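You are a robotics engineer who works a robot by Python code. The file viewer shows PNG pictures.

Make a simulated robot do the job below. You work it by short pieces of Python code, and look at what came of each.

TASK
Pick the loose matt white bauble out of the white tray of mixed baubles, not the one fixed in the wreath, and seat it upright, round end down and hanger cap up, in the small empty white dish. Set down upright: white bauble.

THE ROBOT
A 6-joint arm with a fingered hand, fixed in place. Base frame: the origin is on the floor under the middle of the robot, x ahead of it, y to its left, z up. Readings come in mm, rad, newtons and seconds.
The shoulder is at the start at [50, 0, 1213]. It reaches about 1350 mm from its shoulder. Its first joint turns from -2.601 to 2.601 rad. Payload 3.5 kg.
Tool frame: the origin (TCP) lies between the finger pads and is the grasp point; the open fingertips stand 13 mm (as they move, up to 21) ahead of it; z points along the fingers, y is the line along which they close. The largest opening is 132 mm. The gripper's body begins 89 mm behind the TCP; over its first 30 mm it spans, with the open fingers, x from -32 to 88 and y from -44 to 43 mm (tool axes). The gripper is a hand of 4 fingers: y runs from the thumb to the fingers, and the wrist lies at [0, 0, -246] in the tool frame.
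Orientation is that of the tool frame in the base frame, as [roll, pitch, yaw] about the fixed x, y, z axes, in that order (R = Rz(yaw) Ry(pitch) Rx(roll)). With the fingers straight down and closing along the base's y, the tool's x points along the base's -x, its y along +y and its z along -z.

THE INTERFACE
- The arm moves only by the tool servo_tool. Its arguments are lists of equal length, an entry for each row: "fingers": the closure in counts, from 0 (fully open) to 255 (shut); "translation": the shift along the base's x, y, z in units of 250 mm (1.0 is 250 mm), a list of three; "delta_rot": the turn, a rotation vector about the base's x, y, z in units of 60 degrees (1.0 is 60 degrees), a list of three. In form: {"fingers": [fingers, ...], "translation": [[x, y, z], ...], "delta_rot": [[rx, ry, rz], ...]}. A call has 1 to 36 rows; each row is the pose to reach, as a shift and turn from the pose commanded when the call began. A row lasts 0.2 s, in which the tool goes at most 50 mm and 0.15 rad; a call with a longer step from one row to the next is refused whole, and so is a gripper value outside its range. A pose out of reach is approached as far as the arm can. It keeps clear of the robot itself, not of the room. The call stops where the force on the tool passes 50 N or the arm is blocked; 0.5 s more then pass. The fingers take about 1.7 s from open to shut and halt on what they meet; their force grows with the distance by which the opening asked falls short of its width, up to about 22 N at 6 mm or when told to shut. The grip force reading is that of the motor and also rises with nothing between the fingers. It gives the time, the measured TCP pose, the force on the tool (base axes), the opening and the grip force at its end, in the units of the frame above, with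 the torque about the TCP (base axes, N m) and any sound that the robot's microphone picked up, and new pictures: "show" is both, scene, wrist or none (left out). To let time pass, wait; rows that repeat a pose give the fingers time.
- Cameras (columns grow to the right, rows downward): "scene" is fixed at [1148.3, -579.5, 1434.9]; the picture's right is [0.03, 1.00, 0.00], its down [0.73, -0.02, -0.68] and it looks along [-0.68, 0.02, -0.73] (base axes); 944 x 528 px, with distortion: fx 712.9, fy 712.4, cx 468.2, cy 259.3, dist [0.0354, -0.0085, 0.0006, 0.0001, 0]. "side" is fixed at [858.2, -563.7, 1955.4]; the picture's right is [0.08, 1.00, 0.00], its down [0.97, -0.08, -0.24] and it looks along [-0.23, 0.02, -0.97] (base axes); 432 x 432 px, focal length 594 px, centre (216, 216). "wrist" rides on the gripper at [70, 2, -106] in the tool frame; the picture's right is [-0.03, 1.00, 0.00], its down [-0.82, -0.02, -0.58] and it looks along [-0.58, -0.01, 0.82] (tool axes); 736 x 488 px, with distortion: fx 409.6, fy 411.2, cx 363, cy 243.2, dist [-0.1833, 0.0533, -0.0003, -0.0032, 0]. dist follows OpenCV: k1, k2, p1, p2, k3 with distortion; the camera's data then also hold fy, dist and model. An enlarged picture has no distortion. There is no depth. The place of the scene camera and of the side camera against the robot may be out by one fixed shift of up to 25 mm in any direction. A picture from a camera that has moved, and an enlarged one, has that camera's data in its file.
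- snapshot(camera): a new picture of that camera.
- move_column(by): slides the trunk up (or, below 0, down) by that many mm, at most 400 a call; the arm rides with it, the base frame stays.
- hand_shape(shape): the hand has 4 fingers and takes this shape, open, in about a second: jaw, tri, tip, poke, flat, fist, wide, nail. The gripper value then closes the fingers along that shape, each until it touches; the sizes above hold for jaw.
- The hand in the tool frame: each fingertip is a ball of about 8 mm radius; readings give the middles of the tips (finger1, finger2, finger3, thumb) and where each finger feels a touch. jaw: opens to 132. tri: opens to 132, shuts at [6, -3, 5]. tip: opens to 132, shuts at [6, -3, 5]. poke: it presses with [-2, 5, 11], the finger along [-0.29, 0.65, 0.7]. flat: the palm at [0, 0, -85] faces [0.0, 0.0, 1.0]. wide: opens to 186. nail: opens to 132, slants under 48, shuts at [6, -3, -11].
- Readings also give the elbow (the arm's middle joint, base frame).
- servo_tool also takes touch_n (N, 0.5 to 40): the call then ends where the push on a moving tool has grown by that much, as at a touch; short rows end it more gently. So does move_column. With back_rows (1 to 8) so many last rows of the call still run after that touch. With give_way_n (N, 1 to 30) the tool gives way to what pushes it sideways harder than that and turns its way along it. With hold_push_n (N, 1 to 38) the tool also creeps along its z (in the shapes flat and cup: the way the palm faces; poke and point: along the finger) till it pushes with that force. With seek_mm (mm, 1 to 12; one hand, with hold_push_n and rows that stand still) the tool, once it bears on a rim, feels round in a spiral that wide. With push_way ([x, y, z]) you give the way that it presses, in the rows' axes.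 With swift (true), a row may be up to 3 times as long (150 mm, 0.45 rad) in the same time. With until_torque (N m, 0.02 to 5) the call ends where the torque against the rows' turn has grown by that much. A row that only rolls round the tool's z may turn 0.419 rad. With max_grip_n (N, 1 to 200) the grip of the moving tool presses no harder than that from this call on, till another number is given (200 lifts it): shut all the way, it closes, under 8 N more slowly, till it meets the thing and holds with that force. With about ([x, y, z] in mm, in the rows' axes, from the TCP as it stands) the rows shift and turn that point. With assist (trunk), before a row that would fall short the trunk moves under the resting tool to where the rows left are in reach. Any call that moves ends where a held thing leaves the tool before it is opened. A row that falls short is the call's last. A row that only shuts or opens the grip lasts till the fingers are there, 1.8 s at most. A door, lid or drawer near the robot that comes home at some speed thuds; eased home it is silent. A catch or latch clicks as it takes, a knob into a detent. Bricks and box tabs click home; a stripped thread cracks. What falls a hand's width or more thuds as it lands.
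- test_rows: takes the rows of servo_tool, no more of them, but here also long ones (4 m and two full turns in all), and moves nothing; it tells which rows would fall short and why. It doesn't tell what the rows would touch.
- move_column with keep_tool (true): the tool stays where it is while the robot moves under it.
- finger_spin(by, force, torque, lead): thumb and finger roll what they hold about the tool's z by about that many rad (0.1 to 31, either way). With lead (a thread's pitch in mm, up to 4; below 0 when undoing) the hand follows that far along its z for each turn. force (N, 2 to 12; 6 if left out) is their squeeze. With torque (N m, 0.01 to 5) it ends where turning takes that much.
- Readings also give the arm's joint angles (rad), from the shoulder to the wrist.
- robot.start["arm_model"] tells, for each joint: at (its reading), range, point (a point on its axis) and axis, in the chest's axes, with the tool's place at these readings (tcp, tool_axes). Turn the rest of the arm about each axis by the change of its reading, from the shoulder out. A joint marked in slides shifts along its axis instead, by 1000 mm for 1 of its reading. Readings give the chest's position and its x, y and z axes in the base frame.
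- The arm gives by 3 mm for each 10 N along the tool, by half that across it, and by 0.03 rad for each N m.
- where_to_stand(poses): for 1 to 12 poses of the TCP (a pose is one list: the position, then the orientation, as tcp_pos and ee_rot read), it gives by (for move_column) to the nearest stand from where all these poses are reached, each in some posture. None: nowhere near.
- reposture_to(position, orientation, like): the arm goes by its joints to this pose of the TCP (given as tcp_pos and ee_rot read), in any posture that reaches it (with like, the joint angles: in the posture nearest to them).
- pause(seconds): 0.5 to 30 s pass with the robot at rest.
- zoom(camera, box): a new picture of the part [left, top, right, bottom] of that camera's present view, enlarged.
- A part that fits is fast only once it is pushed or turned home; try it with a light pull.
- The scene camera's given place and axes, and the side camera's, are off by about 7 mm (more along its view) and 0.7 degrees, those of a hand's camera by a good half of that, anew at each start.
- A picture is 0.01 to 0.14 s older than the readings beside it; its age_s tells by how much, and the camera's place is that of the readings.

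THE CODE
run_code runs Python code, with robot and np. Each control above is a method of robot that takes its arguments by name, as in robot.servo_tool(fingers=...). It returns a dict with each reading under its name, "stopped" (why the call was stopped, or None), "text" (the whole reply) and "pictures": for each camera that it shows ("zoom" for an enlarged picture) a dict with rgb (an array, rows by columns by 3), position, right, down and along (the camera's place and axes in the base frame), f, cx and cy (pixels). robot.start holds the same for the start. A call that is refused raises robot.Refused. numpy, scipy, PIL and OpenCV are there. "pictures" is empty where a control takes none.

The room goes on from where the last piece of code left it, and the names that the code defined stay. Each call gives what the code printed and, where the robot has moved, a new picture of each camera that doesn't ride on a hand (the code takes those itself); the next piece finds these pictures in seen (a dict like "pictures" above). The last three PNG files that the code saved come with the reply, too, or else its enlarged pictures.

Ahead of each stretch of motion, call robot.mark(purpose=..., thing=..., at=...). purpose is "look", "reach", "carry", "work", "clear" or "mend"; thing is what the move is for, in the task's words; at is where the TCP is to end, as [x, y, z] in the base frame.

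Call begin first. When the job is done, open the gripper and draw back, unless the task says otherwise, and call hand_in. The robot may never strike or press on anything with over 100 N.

Request:
begin()

```text
The code runs in /workdir/runs/start0.
time_s: 0.0
tcp_pos: [435.9, -557.4, 967.5]
ee_rot: [3.139, -0.001, 3.141]
force: [0.3, -0.1, 0.5]
ft_torque: [0.02, 0.02, -0.02]
grip_width: 131.8
finger_force: 0.2
shape: jaw
fingertips: [[18.2, 74.4, 4.6], [-18.5, 74.2, 5.1], [-17.6, -74.2, 4.0], [18.4, -74.1, 5.0]]
joint angles: [0.965, 0.0, 0.099, 0.099, 0.0, -1.571, -2.536]
elbow: [378.0, -472.9, 1212.8]
trunk travel left (down, up): [-878.0, 92.0]
chest position: [-0.1, 0.1, 1214.0]
chest axes: [[1.0, 0.0002, 0.0], [-0.0002, 1.0, 0.0], [0.0, 0.0, 1.0]]
at 0 s; pictures: scene, side
```

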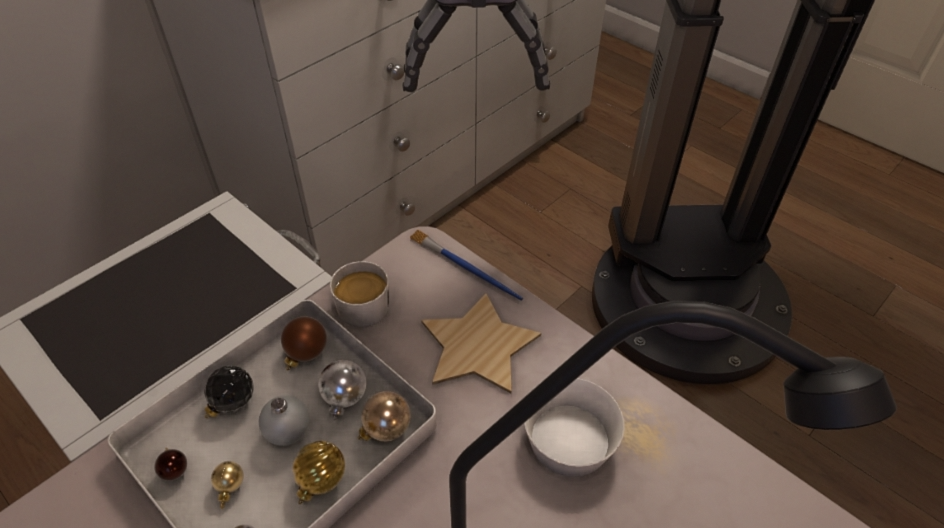

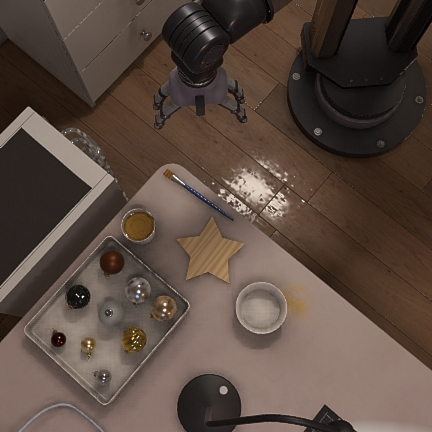

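```python
from PIL import Image
print(robot.start.keys())
print(robot.start['arm_model'])
for k,v in robot.start['pictures'].items():
    print(k,{a:b for a,b in v.items() if a!='rgb'})
z1=robot.zoom(camera='scene',box=[90,290,450,528])
z2=robot.zoom(camera='side',box=[10,220,210,420])
w=robot.snapshot(camera='wrist')
print(w['text'])
Image.fromarray(z1['pictures']['zoom']['rgb']).save('z1.png')
Image.fromarray(z2['pictures']['zoom']['rgb']).save('z2.png')
Image.fromarray(w['pictures']['wrist']['rgb']).save('w.png')
```

```text
dict_keys(['stopped', 'text', 'time_s', 'tcp_pos', 'ee_rot', 'force', 'ft_torque', 'grip_width', 'finger_force', 'shape', 'fingertips', 'joint angles', 'elbow', 'trunk travel left (down, up)', 'chest position', 'chest axes', 'pictures', 'arm_model'])
{'at': [0.96482, 0.0, 0.09879, 0.09879, -0.00017, -1.5708, -2.53561], 'range': [[-2.56563, 2.56563], [0.0, 0.0], [0.0, 0.31416], [0.0, 0.31416], [-2.86234, 2.86234], [-2.00713, 2.00713], [-3.00197, 3.00197]], 'point': [[50.0, 0.0, -110.0], [50.0, 0.0, 0.0], [311.4, -377.1, 0.0], [379.0, -474.8, 0.0], [379.0, -474.8, 0.0], [436.0, -557.0, 0.0], [436.0, -557.0, -65.0]], 'axis': [[0.0, 0.0, -1.0], [0.0, 0.0, 0.0], [0.5696, -0.8219, 0.0], [0.5696, -0.8219, 0.0], [0.5696, -0.8219, 0.0], [-0.8219, -0.5696, 0.0001], [-0.0001, 0.0, -1.0]], 'slides': [False, False, True, True, False, False, False], 'tcp': [436.0, -556.9, -246.4], 'tool_axes': [[-1.0, -0.0001, 0.0001], [-0.0002, 1.0, 0.0], [-0.0001, 0.0, -1.0]]}
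scene {'position': array([1148.3, -579.5, 1434.9]), 'right': array([0.025 , 0.9997, 0.    ]), 'down': array([ 0.7307, -0.0183, -0.6824]), 'along': array([-0.6822,  0.0171, -0.7309]), 'f': 712.9, 'cx': 468.2, 'cy': 259.3, 'fy': 712.4, 'dist': array([ 0.0354, -0.0085,  0.0006,  0.0001,  0.    ]), 'model': 'radial', 'age_s': 0.029}
wrist {'position': array([ 366.3, -554.9, 1072.5]), 'right': array([2.490e-02, 9.997e-01, 1.000e-04]), 'down': array([ 0.8159, -0.0204,  0.5777]), 'along': array([ 0.5776, -0.0143, -0.8162]), 'f': 409.6, 'cx': 363.0, 'cy': 243.2, 'fy': 411.2, 'dist': array([-0.1833,  0.0533, -0.0003, -0.0032,  0.    ]), 'model': 'radial', 'age_s': 0.017}
side {'position': array([ 858.2, -563.7, 1955.4]), 'right': array([0.0784, 0.9969, 0.    ]), 'down': array([ 0.9688, -0.0762, -0.2357]), 'along': array([-0.2349,  0.0185, -0.9718]), 'f': 593.5, 'cx': 216.0, 'cy': 216.0, 'age_s': 0.028}
taken
at 0 s; pictures: z1.png, z2.png, w.png
```

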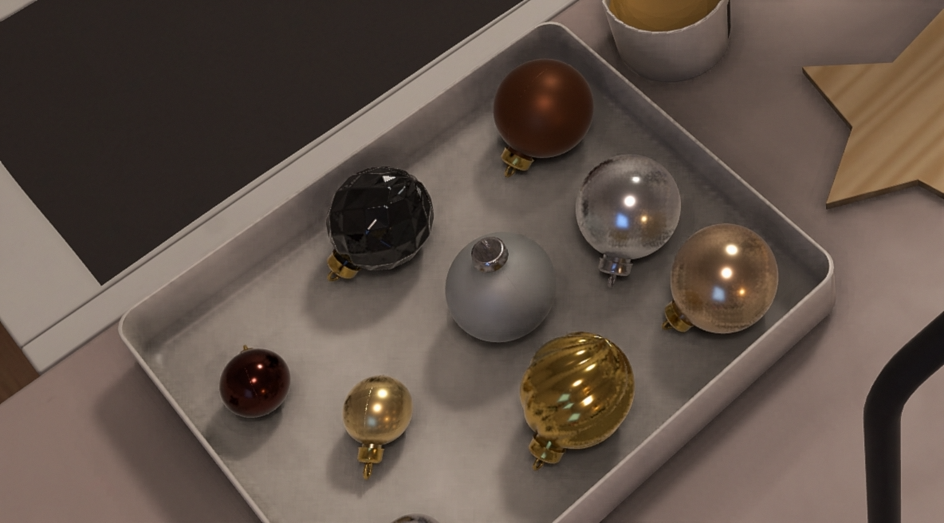

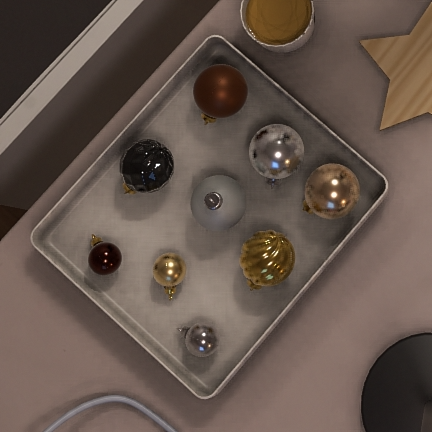

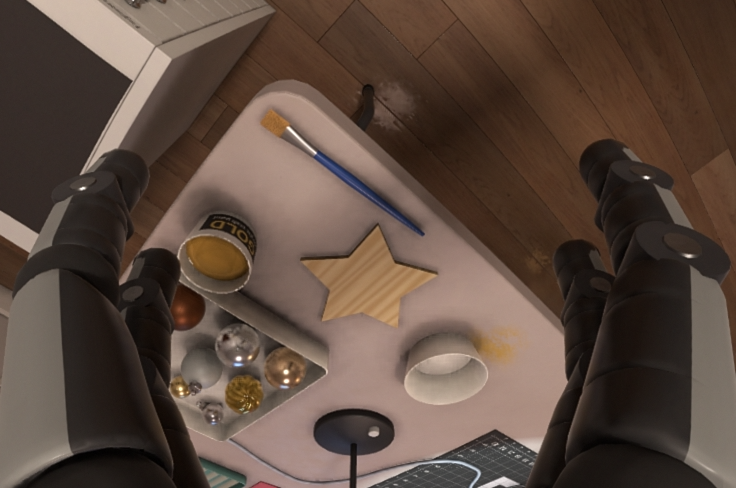

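```python
import cv2
def Z(cam,box,name=None):
    p=robot.zoom(camera=cam,box=box)['pictures']['zoom']
    if name: Image.fromarray(p['rgb']).save(name)
    return p
b_sc=Z('scene',[228,380,338,460],'a.png')
b_si=Z('side',[80,283,140,343],'b.png')
b_wr=Z('wrist',[150,320,270,420],'c.png')
for p in (b_sc,b_si,b_wr): print(p['rgb'].shape,{a:b for a,b in p.items() if a!='rgb'})
```

```text
(523, 944, 3) {'position': array([1148.3, -579.5, 1434.9]), 'right': array([0.025 , 0.9997, 0.    ]), 'down': array([ 0.7307, -0.0183, -0.6824]), 'along': array([-0.6822,  0.0171, -0.7309]), 'f': 4672.2, 'cx': 1680.0, 'cy': -787.4, 'age_s': 0.029}
(432, 432, 3) {'position': array([ 858.2, -563.7, 1955.4]), 'right': array([0.0784, 0.9969, 0.    ]), 'down': array([ 0.9688, -0.0762, -0.2357]), 'along': array([-0.2349,  0.0185, -0.9718]), 'f': 4272.9, 'cx': 979.2, 'cy': -482.4, 'age_s': 0.028}
(486, 736, 3) {'position': array([ 366.3, -554.9, 1072.5]), 'right': array([2.490e-02, 9.997e-01, 1.000e-04]), 'down': array([ 0.8159, -0.0204,  0.5777]), 'along': array([ 0.5776, -0.0143, -0.8162]), 'f': 1751.6, 'cx': 1062.5, 'cy': -331.9, 'age_s': 0.017}
at 0 s; pictures: a.png, b.png, c.png
```

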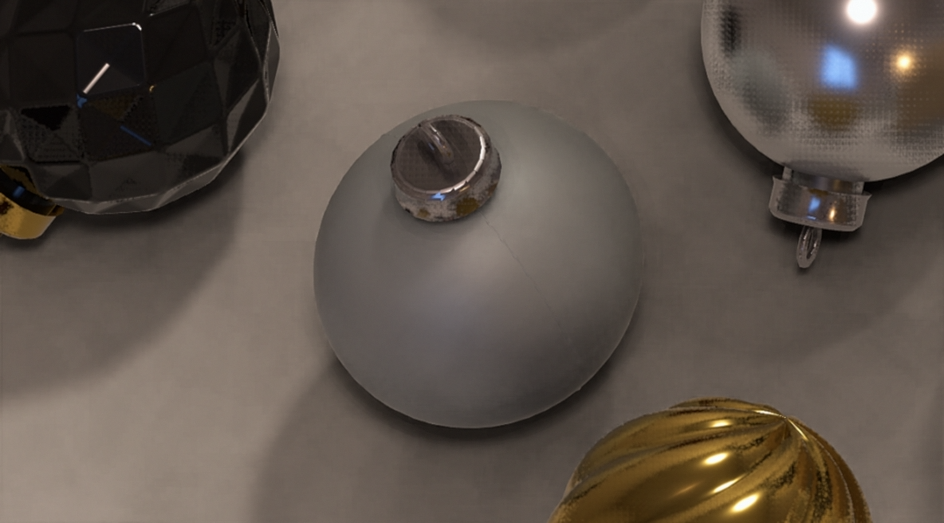

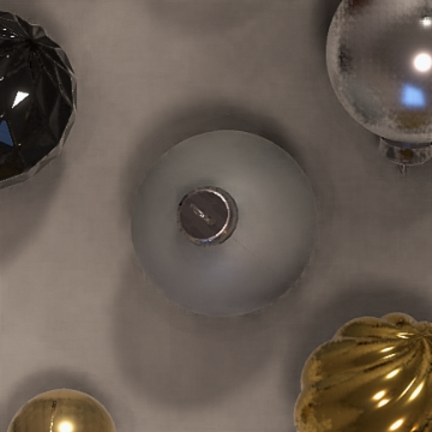

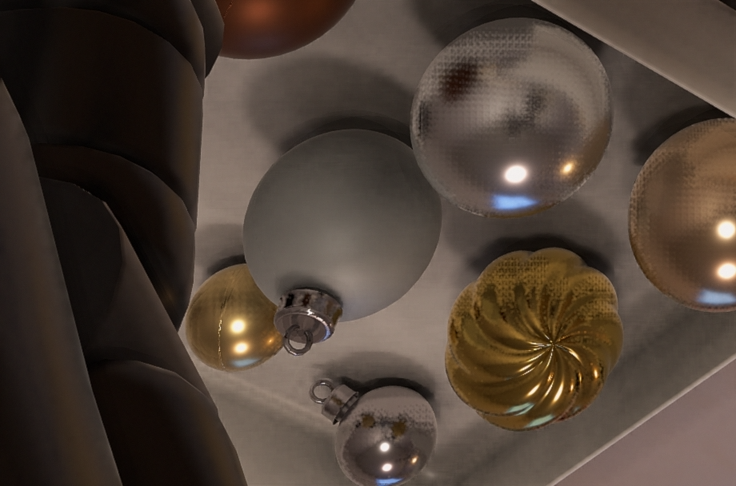

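```python
d_sc=Z('scene',[490,370,660,485],'a.png')
d_si=Z('side',[225,270,297,342],'b.png')
d_wr=Z('wrist',[380,320,515,415],'c.png')
for p in (d_sc,d_si,d_wr): print(p['rgb'].shape,{a:b for a,b in p.items() if a in('f','cx','cy')})
def ray(p,u,v):
    d=p['right']*(u-p['cx'])/p['f']+p['down']*(v-p['cy'])/p['f']+p['along']
    return np.array(p['position'],float), d/np.linalg.norm(d)
def tri(rs):
    A=np.zeros((3,3));b=np.zeros(3)
    for o,d in rs:
        M=np.eye(3)-np.outer(d,d);A+=M;b+=M@o
    x=np.linalg.solve(A,b)
    return x,[round(float(np.linalg.norm(np.cross(x-o,d))),1) for o,d in rs]
rs=[ray(b_sc,478,264),ray(b_si,224,223),ray(b_wr,343,225)]
c,e=tri(rs);print(c,e)
for i,j in((0,1),(0,2),(1,2)): print(tri([rs[i],rs[j]]))
for p,r in((b_sc,163),(b_si,93),(b_wr,97)):
    print(r/p['f']*((c-p['position'])@p['along']))
rs2=[ray(b_sc,439,153),ray(b_si,203,214),ray(b_wr,303,326)]
c2,e=tri(rs2);print(c2,e,c2-c)
```

```text
(523, 944, 3) {'f': 3253.5, 'cx': -13.7, 'cy': -503.6}
(432, 432, 3) {'f': 3560.7, 'cx': -54.0, 'cy': -324.0}
(486, 736, 3) {'f': 1891.1, 'cx': -46.7, 'cy': -355.7}
[ 755.95860191 -761.15467153  773.91133516] [1.0, 2.2, 2.6]
(array([ 753.95994642, -763.35196497,  769.51784528]), [0.1, 0.1])
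(array([ 757.13738219, -760.43962564,  773.81264622]), [1.6, 1.6])
(array([ 755.26479415, -760.40656603,  774.73052841]), [2.3, 2.3])
26.08396395503417
25.43323920656266
26.123121086471418
[ 755.49589203 -761.17095544  805.35372315] [1.1, 2.1, 3.0] [-4.62709874e-01 -1.62839128e-02  3.14423880e+01]
at 0 s; pictures: a.png, b.png, c.png
```

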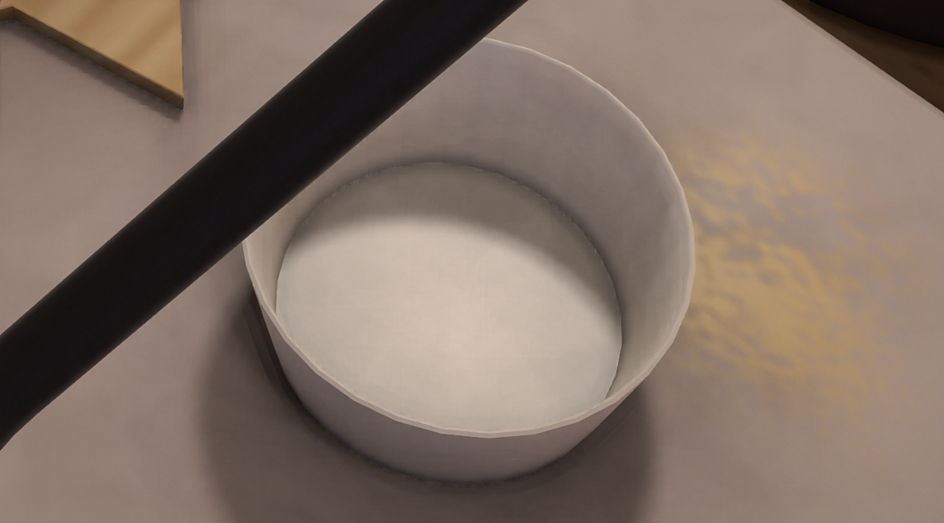

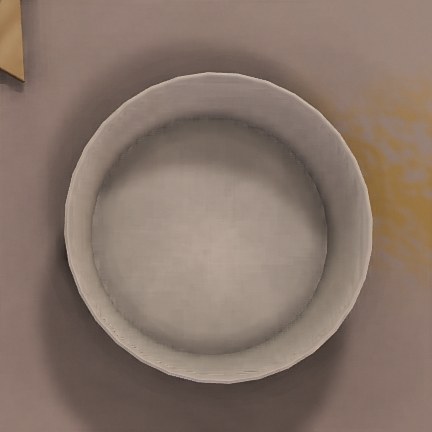

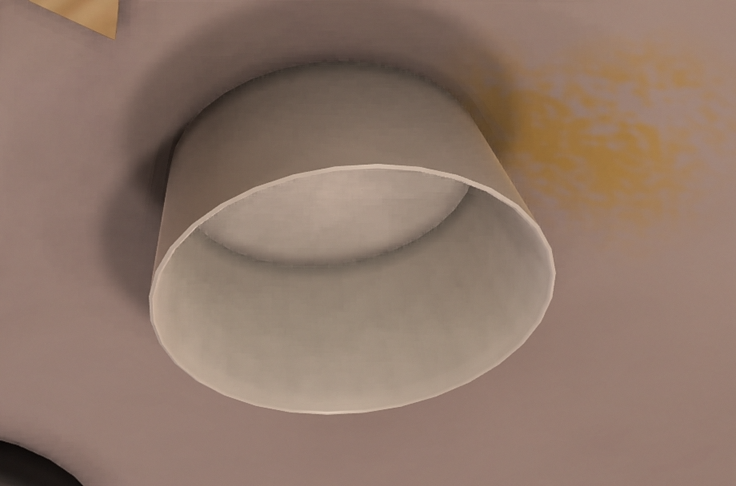

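```python
from scipy.optimize import least_squares
def onz(p,u,v,z):
    o,d=ray(p,u,v);return o+d*(z-o[2])/d[2]
def fitc(obs,x0):
    def f(x):
        return [np.linalg.norm(onz(p,u,v,x[2])[:2]-x[:2])-x[3] for p,pts in obs for u,v in pts]
    r=least_squares(f,x0);return r.x,np.abs(r.fun).max()
rim=[(d_sc,[(487,38),(580,73),(665,155),(694,245),(675,335),(605,408),(490,437),(380,412),(290,345),(244,250)]),
(d_si,[(218,72),(65,228),(372,228),(220,383),(110,118),(328,120),(110,337),(328,337)]),
(d_wr,[(150,305),(555,270),(375,164),(330,414),(220,205),(490,187),(500,360),(200,380)])]
print('rim',fitc(rim,[750,-450,790,50]))
fl=[(d_sc,[(435,162),(277,300),(621,330),(300,220),(560,207),(607,393)]),
(d_si,[(210,117),(93,235),(327,235),(210,354)]),
(d_wr,[(200,229),(310,266),(400,250),(468,190)])]
print('floor',fitc(fl,[750,-450,750,40]))
for o in rim: print(fitc([o],[750,-450,790,50]))
S=robot.start['pictures']
def undist(p,u,v):
    if 'dist' not in p: return u,v
    K=np.array([[p['f'],0,p['cx']],[0,p['fy'],p['cy']],[0,0,1]])
    q=cv2.undistortPoints(np.array([[[u,v]]],float),K,np.array(p['dist']))[0,0]
    return q[0]*p['f']+p['cx'],q[1]*p['f']+p['cy']
def R_(p,u,v): return ray(p,*undist(p,u,v))
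Z1=z1['pictures']['zoom'];Z2=z2['pictures']['zoom']
nb={'brown':((543,108),(220,91),49),'black':((380,218),(147,166),53),'silver':((628,207),(276,151),52),'champ':((724,278),(331,190),54),'gold':((577,390),(267,258),57),'sgold':((378,410),(169,269),34),'red':((255,383),(104,258),35),'white':((500,287),(217,202),55)}
NB={}
for k,(a,b,r) in nb.items():
    x,e=tri([ray(Z1,*a),ray(Z2,*b)]);rr=r/Z1['f']*((x-Z1['position'])@Z1['along']);NB[k]=(x,rr);print(k,x.round(1),e,round(rr,1))
for k in NB: 
    d=NB[k][0]-NB['white'][0];print(k,np.hypot(*d[:2]).round(1),np.degrees(np.arctan2(d[1],d[0])).round(0))
for a,b in(((552,22),(217,36)),((832,268),(388,186)),((121,325),(32,238))): print('tray',tri([ray(Z1,*a),ray(Z2,*b)]))
W0=w['pictures']['wrist']
print('star',tri([R_(S['scene'],487,294),R_(S['side'],214,215),R_(W0,378,224)]))
print('star',tri([R_(S['scene'],511,389),R_(S['side'],229,283),R_(W0,397,326)]))
print('lampbase',tri([R_(S['side'],223,390),R_(W0,374,431)]))
l1=Z('side',[160,340,432,432],'a.png');l2=Z('scene',[430,280,944,528],'b.png');l3=Z('wrist',[250,380,600,488],'c.png')
```

```text
rim (array([ 768.34260102, -464.97612445,  785.07249067,   50.67805589]), np.float64(4.151315822070195))
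floor (array([ 768.40453635, -464.14625316,  746.39321773,   40.05337761]), np.float64(3.928320973779215))
(array([ 1.14829816e+03, -5.79499426e+02,  1.43489684e+03,  2.48925948e-04]), np.float64(1.2119169831685279e-06))
(array([ 8.58199943e+02, -5.63699940e+02,  1.95539927e+03,  3.14442691e-05]), np.float64(4.601586452580148e-07))
(array([ 3.66297583e+02, -5.54900528e+02,  1.07250173e+03,  2.96863003e-04]), np.float64(3.5917801453515317e-06))
brown [ 651.1 -756.7  773.5] [0.8, 0.8] 25.5
black [ 715.4 -827.5  772.2] [0.2, 0.2] 26.1
silver [ 710.5 -707.6  769.6] [1.1, 1.1] 25.9
champ [ 749.9 -658.7  766.2] [1.7, 1.7] 26.1
gold [ 806.5 -721.5  766.4] [0.4, 0.4] 26.1
sgold [ 809.1 -813.2  756.6] [0.3, 0.3] 15.6
red [ 794.7 -872.3  757.9] [0.6, 0.6] 16.3
white [ 752.6 -764.7  767.1] [0.5, 0.5] 26.4
brown 101.9 176.0
black 73.0 -121.0
silver 70.9 126.0
champ 106.0 92.0
gold 69.1 39.0
sgold 74.4 -41.0
red 115.6 -69.0
white 0.0 0.0
tray (array([ 600.78750594, -756.45992484,  783.07569428]), [0.4, 0.4])
tray (array([ 751.2873885 , -606.0468295 ,  775.71023852]), [1.4, 1.4])
tray (array([ 773.26836806, -933.05000045,  776.35435972]), [1.6, 1.6])
star (array([ 568.85959945, -544.12751606,  753.55789925]), [3.8, 3.6, 2.5])
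star (array([ 709.40390399, -523.56446883,  750.79597376]), [3.1, 1.9, 1.2])
lampbase (array([ 915.45528806, -553.43524635,  764.72909515]), [1.2, 1.2])
at 0 s; pictures: a.png, b.png, c.png
```

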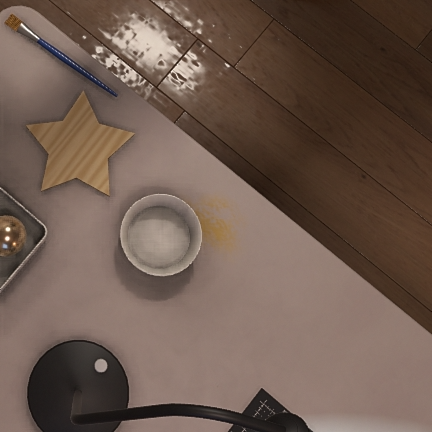

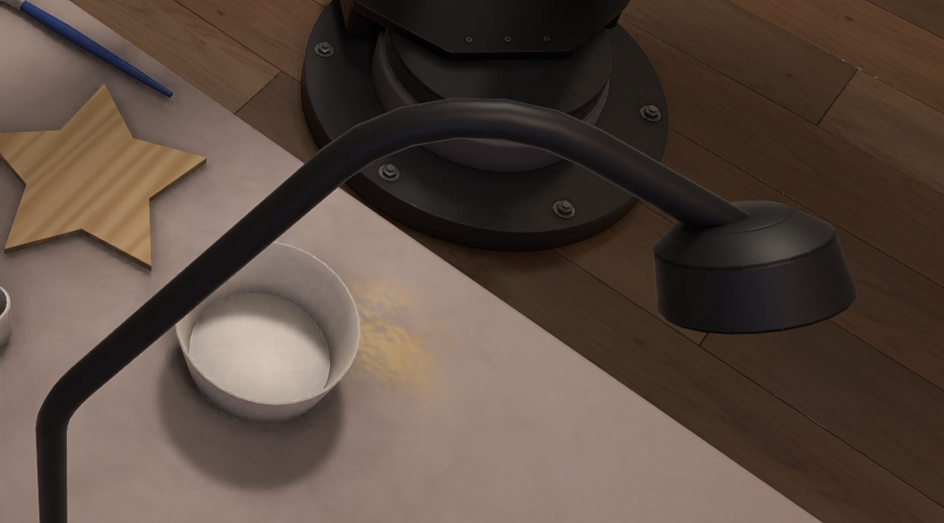

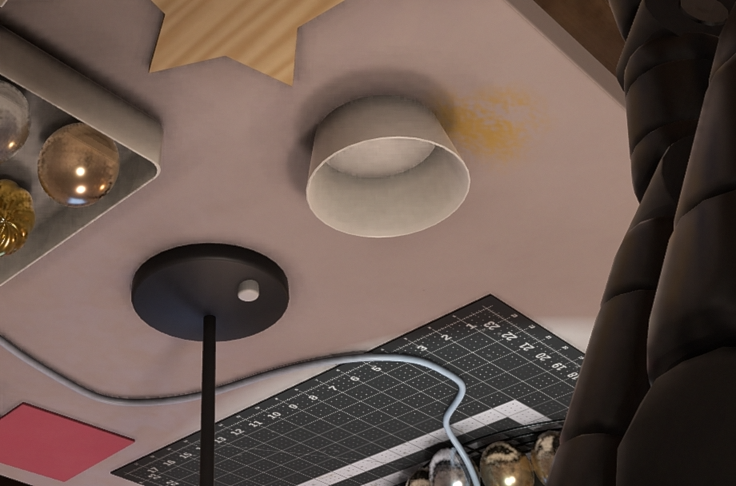

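```python
print('bend',tri([ray(l2,55,410),ray(l1,78,418)]))
for uv in [(175,409),(230,415),(290,425)]:
    best=[]
    for a in [(150,325),(200,283),(250,240),(300,198),(345,160),(400,130),(470,117),(540,125),(600,150),(660,183),(720,213)]:
        x,e=tri([ray(l2,*a),ray(l1,*uv)]);best.append((e[0],x.round(0)))
    print(sorted(best,key=lambda t:t[0])[0])
for x in (930,945,960):
    o,d=ray(l2,752,265);print(o+d*(x-o[0])/d[0])
# check of fixed cameras against the fingertips
from scipy.spatial.transform import Rotation as Rot
def proj(p,X):
    q=np.array(X)-p['position'];x=q@p['right']/(q@p['along']);y=q@p['down']/(q@p['along'])
    if 'dist' in p:
        k1,k2,p1,p2,k3=p['dist'];r2=x*x+y*y;s=1+k1*r2+k2*r2*r2
        x,y=x*s+2*p1*x*y+p2*(r2+2*x*x),y*s+p1*(r2+2*y*y)+2*p2*x*y
    return np.array([x*p['f']+p['cx'],y*p.get('fy',p['f'])+p['cy']])
R0=Rot.from_euler('xyz',robot.start['ee_rot']).as_matrix()
tips=[np.array(robot.start['tcp_pos'])+R0@np.array(t) for t in robot.start['fingertips']]
from PIL import ImageDraw
def over(p,pts,name,r=8):
    im=Image.fromarray(p['rgb']);d=ImageDraw.Draw(im)
    for X in pts:
        u,v=proj(p,X);rr=r*p['f']/((X-p['position'])@p['along']);d.ellipse([u-rr,v-rr,u+rr,v+rr],outline=(255,0,0))
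    im.save(name)
f1=Z('scene',[380,0,580,110]);over(f1,tips,'a.png')
f2=Z('side',[140,40,260,160]);over(f2,tips,'b.png')
```

```text
bend (array([ 947.61704872, -580.21922925, 1035.81627469]), [0.6, 0.6])
(0.6, array([ 936., -500., 1150.]))
(1.3, array([ 942., -457., 1173.]))
(0.5, array([ 955., -408., 1151.]))
[ 930.         -364.39033101 1085.35118171]
[ 945.         -379.17111449 1109.36965297]
[ 960.         -393.95189798 1133.38812422]
at 0 s; pictures: a.png, b.png
```

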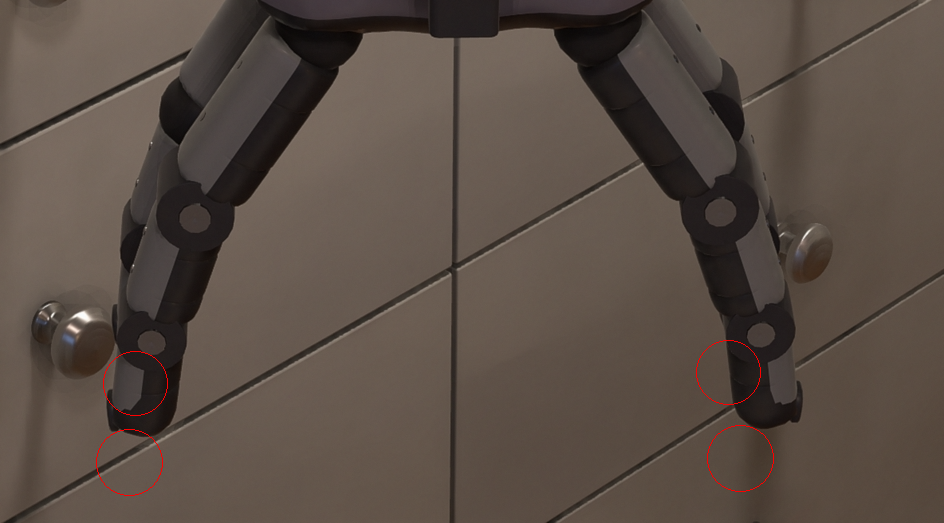

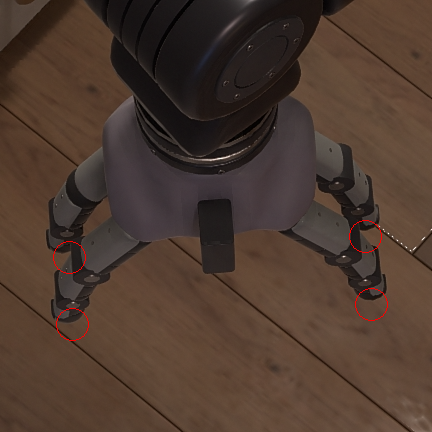

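```python
# neighbours' places from the near-overhead picture, at known radius
zt=741
NBxy={}
for k,(a,b,r) in nb.items():
    rr=26 if NB[k][1]>20 else 16
    x1=onz(Z2,*b,zt+rr);x2=onz(Z1,*a,zt+rr);NBxy[k]=(x1,x2,rr)
for k,(x1,x2,rr) in NBxy.items(): print(k,(x1-NBxy['white'][0]).round(1),(x2-NBxy['white'][1]).round(1))
rel={k:((x1-NBxy['white'][0]+x2-NBxy['white'][1])/2,rr) for k,(x1,x2,rr) in NBxy.items() if k!='white'}
for ang in list(range(-24,8,4))+list(range(72,112,4)):
    a=np.radians(ang);ey=np.array([np.cos(a),np.sin(a),0]);ex=np.array([-np.sin(a),np.cos(a),0])
    out=[]
    for yy in (33,36):
        out.append(min((round(np.linalg.norm(sx*18*ex+sy*yy*ey+[0,0,5]-p)-rr-8,1),k) for sx in(1,-1) for sy in(1,-1) for k,(p,rr) in rel.items()))
    print(ang,out)
def mk(d,rz,n,f0,f1):
    s=np.arange(1,n+1)/n;s=s*s*(3-2*s)
    return dict(fingers=[int(round(f0+(f1-f0)*t)) for t in s],translation=[list(np.array(d)*t/250) for t in s],delta_rot=[[0,0,rz*t/60] for t in s])
print(robot.test_rows(**mk([328,-209,-100],-98,20,0,130))['text'])
print(robot.test_rows(**mk([328,-209,-200],-98,20,0,130))['text'])
print(robot.where_to_stand(poses=[[764,-766,870,np.pi,0,np.radians(82)],[764,-766,770,np.pi,0,np.radians(82)],[778,-468,770,np.pi,0,np.radians(82)]])['text'])
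```

```text
brown [-102.6    6.6    0. ] [-106.4    6.6    0. ]
black [-38.  -63.2   0. ] [-40.4 -65.4   0. ]
silver [-42.5  56.2   0. ] [-43.8  57.1   0. ]
champ [ -2.7 104.9   0. ] [ -2.2 107.2   0. ]
gold [53.9 43.4  0. ] [54.3 43.2  0. ]
sgold [ 56.3 -47.6 -10. ] [ 56.8 -49.2 -10. ]
red [  41.8 -106.7  -10. ] [  41.9 -109.1  -10. ]
white [0. 0. 0.] [0. 0. 0.]
-24 [(np.float64(-0.0), 'silver'), (np.float64(-2.6), 'silver')]
-20 [(np.float64(0.2), 'silver'), (np.float64(-2.1), 'silver')]
-16 [(np.float64(0.7), 'silver'), (np.float64(-1.3), 'silver')]
-12 [(np.float64(1.7), 'silver'), (np.float64(0.0), 'silver')]
-8 [(np.float64(1.9), 'gold'), (np.float64(0.8), 'gold')]
-4 [(np.float64(0.4), 'gold'), (np.float64(-1.0), 'gold')]
0 [(np.float64(-0.7), 'gold'), (np.float64(-2.5), 'gold')]
4 [(np.float64(-1.4), 'gold'), (np.float64(-3.6), 'gold')]
72 [(np.float64(-1.6), 'gold'), (np.float64(-3.9), 'gold')]
76 [(np.float64(-1.0), 'gold'), (np.float64(-2.9), 'gold')]
80 [(np.float64(0.0), 'gold'), (np.float64(-1.6), 'gold')]
84 [(np.float64(1.4), 'gold'), (np.float64(0.1), 'gold')]
88 [(np.float64(1.3), 'silver'), (np.float64(-0.5), 'silver')]
92 [(np.float64(0.5), 'silver'), (np.float64(-1.6), 'silver')]
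96 [(np.float64(0.1), 'silver'), (np.float64(-2.4), 'silver')]
100 [(np.float64(-0.0), 'silver'), (np.float64(-2.7), 'silver')]
104 [(np.float64(0.3), 'silver'), (np.float64(-2.5), 'silver')]
108 [(np.float64(1.0), 'silver'), (np.float64(-1.9), 'silver')]
would fall short: row 3, 4, 5, 6, 7, 8, 9, 10, 11, 12, 13, 14, 15, 16, 17, 18, 19, 20 (row 3: the arm can't take that pose from this posture; short by 14.0 mm and 0.052 rad; the last pose is in reach with the trunk moved by -100.0 mm; with assist the robot looks for a place from which the rows are in reach)
fingertips at the last pose, as now bent (base frame): [[840.0, -758.0, 862.0], [835.0, -794.0, 862.0], [688.0, -773.0, 862.0], [693.0, -738.0, 862.0]]
would fall short: row 2, 3, 4, 5, 6, 7, 8, 9, 10, 11, 12, 13, 14, 15, 16, 17, 18, 19, 20 (row 2: the arm can't take that pose from this posture; short by 10.0 mm and 0.035 rad; the last pose is in reach with the trunk moved by -200.0 mm; with assist the robot looks for a place from which the rows are in reach)
fingertips at the last pose, as now bent (base frame): [[840.0, -758.0, 762.0], [835.0, -794.0, 762.0], [688.0, -773.0, 762.0], [693.0, -738.0, 762.0]]
by: None
at 0 s; pictures: scene, side
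```

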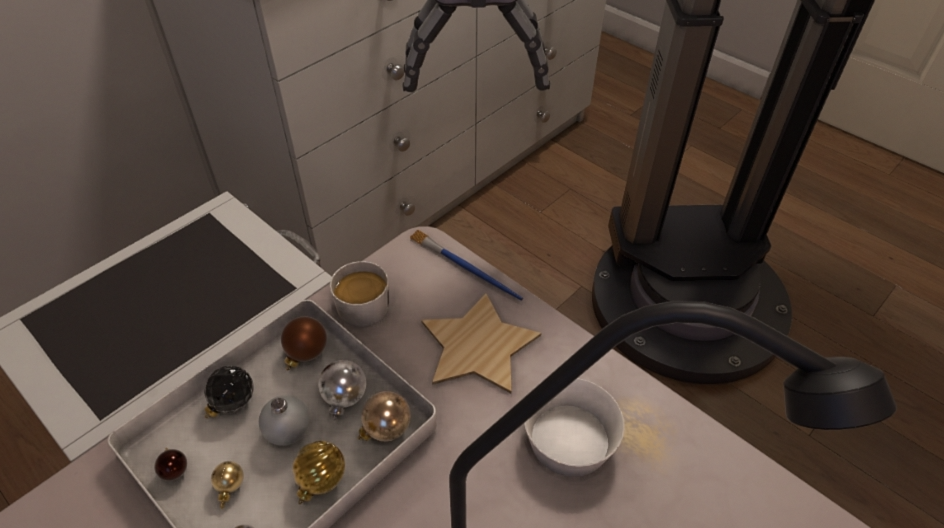

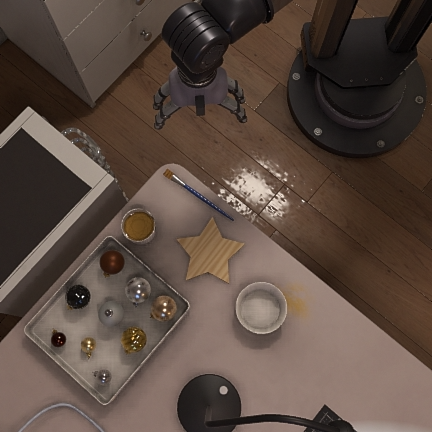

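```python
rows=mk([762-435.9,-765+557.4,0],-98.5,18,0,158)
print(robot.test_rows(**rows)['text'])
robot.mark(purpose='reach',thing='white bauble',at=[762,-765,967])
r1=robot.servo_tool(**rows,show='wrist')
print(r1['text'])
W1=r1['pictures']['wrist'];Image.fromarray(W1['rgb']).save('a.png')
print({a:b for a,b in W1.items() if a!='rgb'})
```

```text
every row is in reach
fingertips at the last pose, as now bent (base frame): [[838.0, -758.0, 962.0], [833.0, -793.0, 962.0], [686.0, -771.0, 962.0], [692.0, -736.0, 962.0]]
time_s: 4.2
tcp_pos: [761.4, -765.3, 967.8]
ee_rot: [-3.139, 0.0, 1.423]
force: [-0.2, 0.1, -0.4]
ft_torque: [-0.01, -0.01, -0.05]
grip_width: 50.0
finger_force: 0.0
shape: jaw
fingertips: [[17.7, 31.7, 4.9], [-17.4, 31.8, 4.8], [-18.1, -32.7, 5.3], [18.1, -32.7, 4.8]]
joint angles: [0.822, 0.0, 0.283, 0.283, -0.002, -1.573, -0.672]
elbow: [692.9, -694.4, 1213.0]
joints allow a turn about the tool's z of: [3.665, -2.269]
trunk travel left (down, up): [-878.0, 92.0]
chest position: [-0.1, 0.1, 1214.0]
chest axes: [[1.0, 0.0, 0.0], [0.0, 1.0, 0.0], [0.0, 0.0, 1.0]]
{'position': array([ 772.7, -695.8, 1073.6]), 'right': array([ 0.9849, -0.173 , -0.0025]), 'down': array([-0.1397, -0.8033,  0.5789]), 'along': array([-0.1021, -0.5698, -0.8154]), 'f': 409.6, 'cx': 363.0, 'cy': 243.2, 'fy': 411.2, 'dist': array([-0.1833,  0.0533, -0.0003, -0.0032,  0.    ]), 'model': 'radial', 'age_s': 0.05}
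at 4 s; pictures: scene, side, a.png
```

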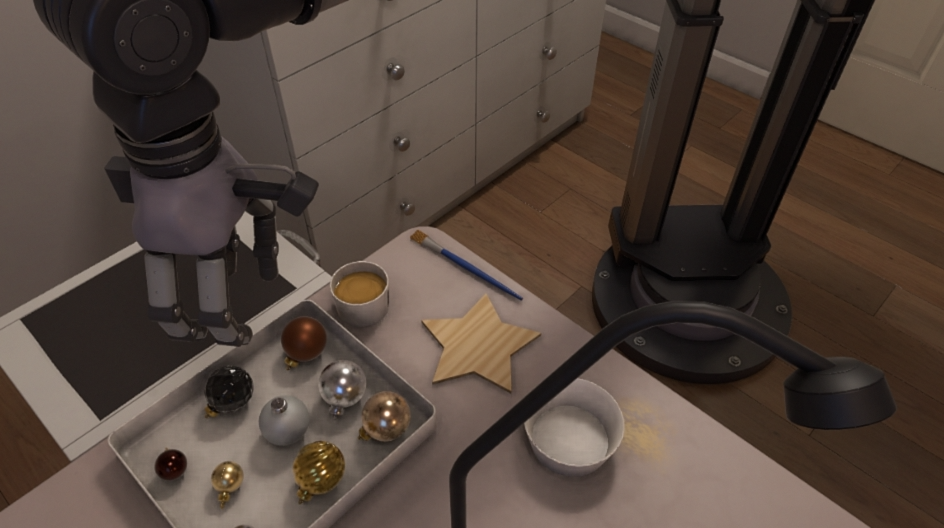

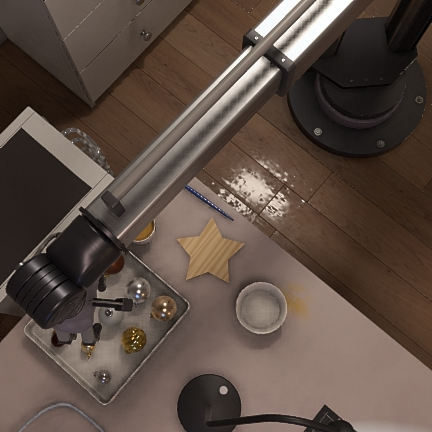

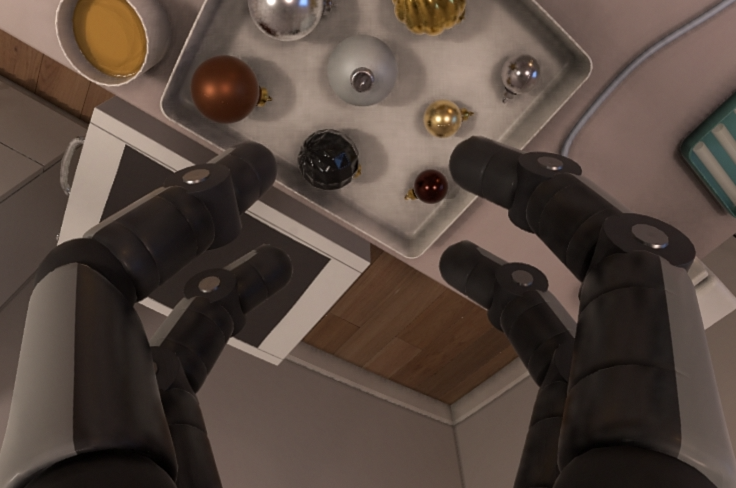

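```python
def pose(r): return np.array(r['tcp_pos']),Rot.from_euler('xyz',r['ee_rot']).as_matrix()
def tipsW(r):
    p,R=pose(r);return [p+R@np.array(t) for t in r['fingertips']]
h1=Z('scene',[60,150,380,360]);over(h1,tipsW(r1),'a.png')
h2=Z('side',[30,250,160,380]);over(h2,tipsW(r1),'b.png')
t1=Z('wrist',[170,0,560,260]);over(t1,tipsW(r1),'c.png')
print({a:b for a,b in t1.items() if a!='rgb'})
```

```text
{'position': array([ 772.7, -695.8, 1073.6]), 'right': array([ 0.9849, -0.173 , -0.0025]), 'down': array([-0.1397, -0.8033,  0.5789]), 'along': array([-0.1021, -0.5698, -0.8154]), 'f': 688.6, 'cx': 360.3, 'cy': 456.8, 'age_s': 0.05}
at 4 s; pictures: a.png, b.png, c.png
```

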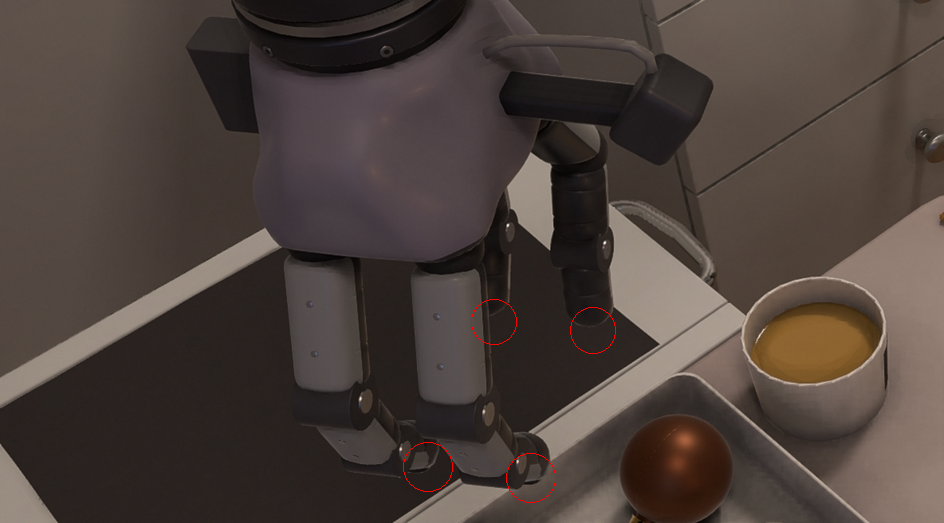

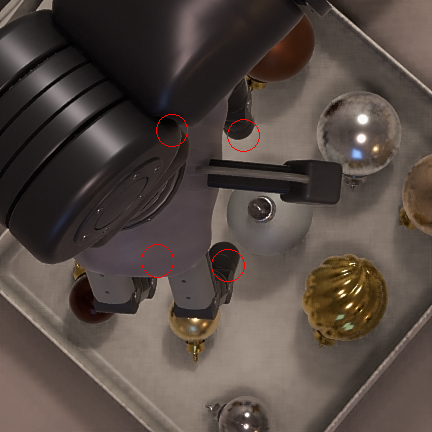

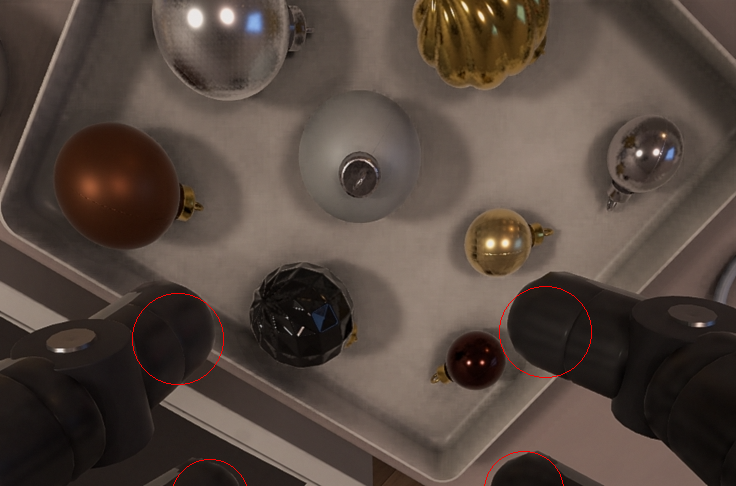

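```python
def tool_pt(r,p,u,v,x):
    P,R=pose(r);o,d=R_(p,u,v);o=R.T@(o-P);d=R.T@d;return o+d*(x-o[0])/d[0]
for uv,x in(((196,175),27),((550,162),27),((650,236),28),((210,284),-9),((522,277),-9)):
    print(uv,tool_pt(r1,W1,*uv,x).round(1))
print('open')
for uv,x in(((80,184),27),((648,172),27),((683,245),28),((133,292),-9),((600,284),-9)):
    print(uv,tool_pt(robot.start,W0,*uv,x).round(1))
b1=Z('wrist',[300,25,425,115],'a.png')
print({a:b for a,b in b1.items() if a in('f','cx','cy')})
ff=Z('wrist',[20,110,720,340],'b.png')
```

```text
(196, 175) [ 27.  -43.2 -13. ]
(550, 162) [27.  49.1 -9.6]
(650, 236) [ 28.   56.1 -45.7]
(210, 284) [ -9.  -48.  -13.6]
(522, 277) [ -9.   47.1 -13.4]
open
(80, 184) [ 27.  -73.  -15.5]
(648, 172) [ 27.   76.7 -14.9]
(683, 245) [ 28.   62.9 -48.7]
(133, 292) [ -9.  -69.5 -17.4]
(600, 284) [ -9.   72.6 -17.6]
{'f': 1982.2, 'cx': 367.7, 'cy': 1115.1}
at 4 s; pictures: a.png, b.png
```

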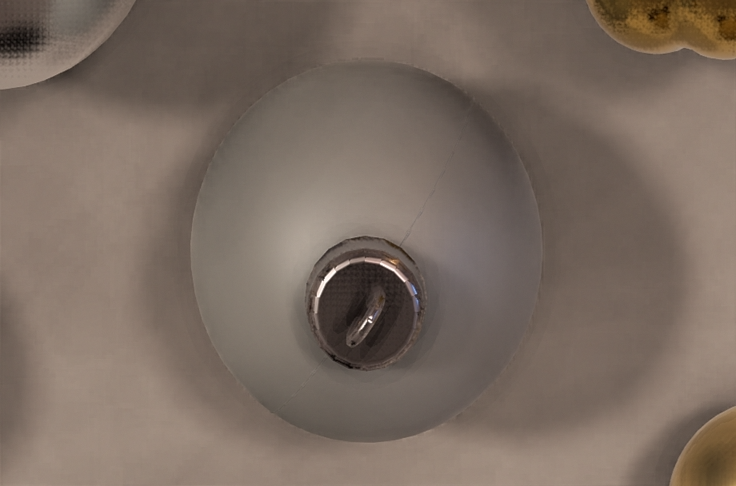

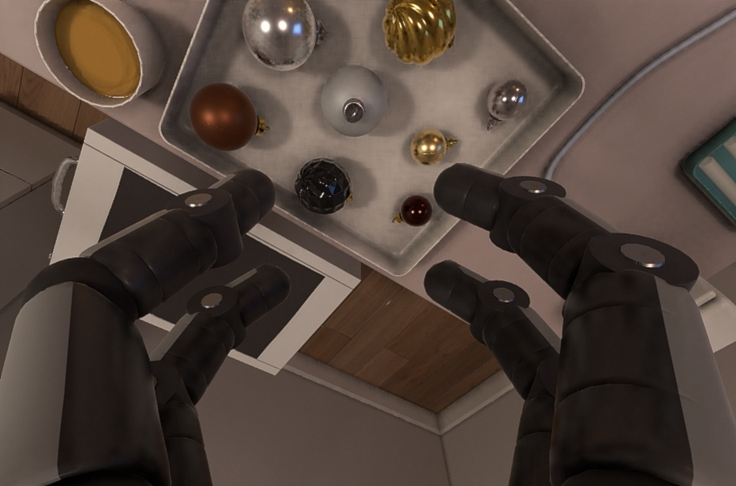

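```python
from scipy.ndimage import map_coordinates,gaussian_filter
def cone_fit(p,pts):
    D=np.array([ray(p,u,v)[1] for u,v in pts]);n=np.linalg.lstsq(D,np.ones(len(D)),rcond=None)[0]
    return n/np.linalg.norm(n),np.arccos(1/np.linalg.norm(n))
def cone_pts(p,a,th,ph):
    e1=np.cross(a,p['down']);e1/=np.linalg.norm(e1);e2=np.cross(a,e1)
    return np.array([proj(p,p['position']+1000*(a*np.cos(th)+np.sin(th)*(e1*np.cos(t)+e2*np.sin(t)))) for t in ph])
def refine(p,pts,name=None,wd=6):
    a,th=cone_fit(p,pts);im=gaussian_filter(p['rgb'].astype(float),(1,1,0))
    ph=np.linspace(0,2*np.pi,120,endpoint=False)
    for it in range(2):
        P=cone_pts(p,a,th,ph);N=P-P.mean(0);N/=np.linalg.norm(N,axis=1)[:,None]
        s=np.arange(-wd,wd+.01,.25);E=[];G=[]
        for q,n in zip(P,N):
            L=q+s[:,None]*n
            if L[:,0].min()<1 or L[:,1].min()<1 or L[:,0].max()>im.shape[1]-2 or L[:,1].max()>im.shape[0]-2: continue
            v=np.stack([map_coordinates(im[...,k],[L[:,1],L[:,0]],order=1) for k in range(3)],1)
            g=np.linalg.norm(np.gradient(v,axis=0),axis=1);i=g.argmax();E.append(L[i]);G.append(g[i])
        E=np.array(E);D=np.array([ray(p,*e)[1] for e in E])
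        def f(x):
            aa=a+x[0]*p['right']+x[1]*p['down'];aa/=np.linalg.norm(aa);return (np.arccos(D@aa)-x[2])*p['f']
        r=least_squares(f,[0,0,th],loss='cauchy',f_scale=0.7);a=a+r.x[0]*p['right']+r.x[1]*p['down'];a/=np.linalg.norm(a);th=r.x[2]
    if name:
        I=Image.fromarray(p['rgb']);d=ImageDraw.Draw(I)
        for q in cone_pts(p,a,th,ph): d.point(tuple(q),fill=(255,0,0))
        I.save(name)
    return a,th
cw1=refine(b1,[(191,250),(542,250),(366,58),(366,442)],'a.png')
cw0=refine(b_wr,[(244,230),(441,215),(355,129),(335,321)],'b.png')
csc=refine(b_sc,[(314,272),(644,255),(487,100),(470,428)],'c.png')
csi=refine(b_si,[(131,223),(318,223),(224,130),(224,316)])
x,e=tri([(b1['position'],cw1[0]),(b_wr['position'],cw0[0])]);print(x,e)
for p,(a,th) in((b1,cw1),(b_wr,cw0),(b_sc,csc),(b_si,csi)): print(np.linalg.norm(x-p['position'])*np.sin(th), p['position']+a*26/np.sin(th))
```

```text
[ 760.34332824 -759.60411439  770.66379902] [0.7, 0.7]
25.09416054520591 [ 760.14825386 -761.19293689  759.56878365]
25.062309905931528 [ 774.83527191 -767.97864462  759.52951941]
25.60976269899948 [ 750.19448261 -764.62421864  763.65848908]
25.18599848247454 [ 750.66948294 -769.43711626  733.51326581]
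at 4 s; pictures: a.png, b.png, c.png
```

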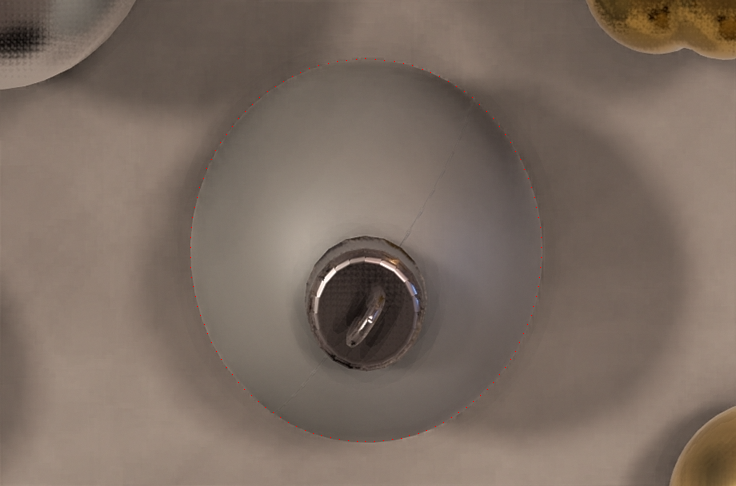

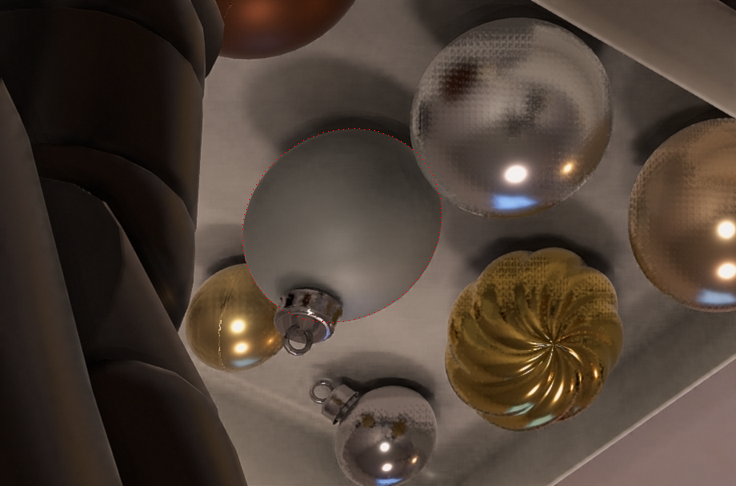

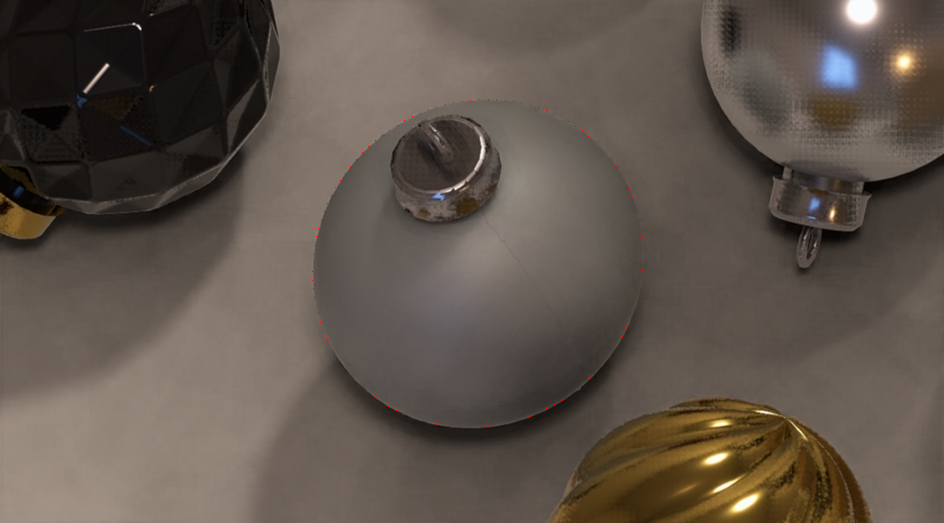

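```python
robot.mark(purpose='reach',thing='white bauble',at=[761,-765,832])
r2=robot.move_column(by=-136)
print(r2['text'])
W2=robot.snapshot(camera='wrist')['pictures']['wrist'];Image.fromarray(W2['rgb']).save('a.png')
u,v=proj(W2,x);print(u,v)
b2=Z('wrist',[int(u-135),max(0,int(v-90)),int(u+135),int(v+90)],'b.png')
print({a:b for a,b in b2.items() if a!='rgb'})
h3=Z('scene',[150,300,420,480]);over(h3,tipsW(r2),'c.png')
```

```text
time_s: 6.3
tcp_pos: [760.7, -764.9, 831.0]
ee_rot: [-3.139, 0.0, 1.423]
force: [-0.3, -0.9, -0.1]
ft_torque: [0.01, 0.01, -0.01]
grip_width: 50.2
finger_force: 0.1
shape: jaw
fingertips: [[16.7, 32.7, 4.7], [-18.0, 33.3, 3.9], [-18.1, -32.7, 5.3], [18.1, -32.7, 4.8]]
joint angles: [0.822, 0.0, 0.283, 0.283, -0.002, -1.573, -0.674]
elbow: [694.0, -688.5, 1077.4]
trunk travel left (down, up): [-742.0, 228.0]
chest position: [-0.2, -1.8, 1078.7]
chest axes: [[1.0, 0.0, 0.0], [0.0, 1.0, 0.0], [0.0, 0.0, 1.0]]
361.702376673685 143.8991962636689
{'position': array([ 772.6, -694.6,  937.7]), 'right': array([ 0.9849, -0.173 , -0.0018]), 'down': array([-0.1401, -0.8038,  0.5781]), 'along': array([-0.1014, -0.5691, -0.816 ]), 'f': 1039.6, 'cx': 371.3, 'cy': 512.1, 'age_s': 0.045}
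at 6 s; pictures: scene, side, a.png, b.png, c.png
```

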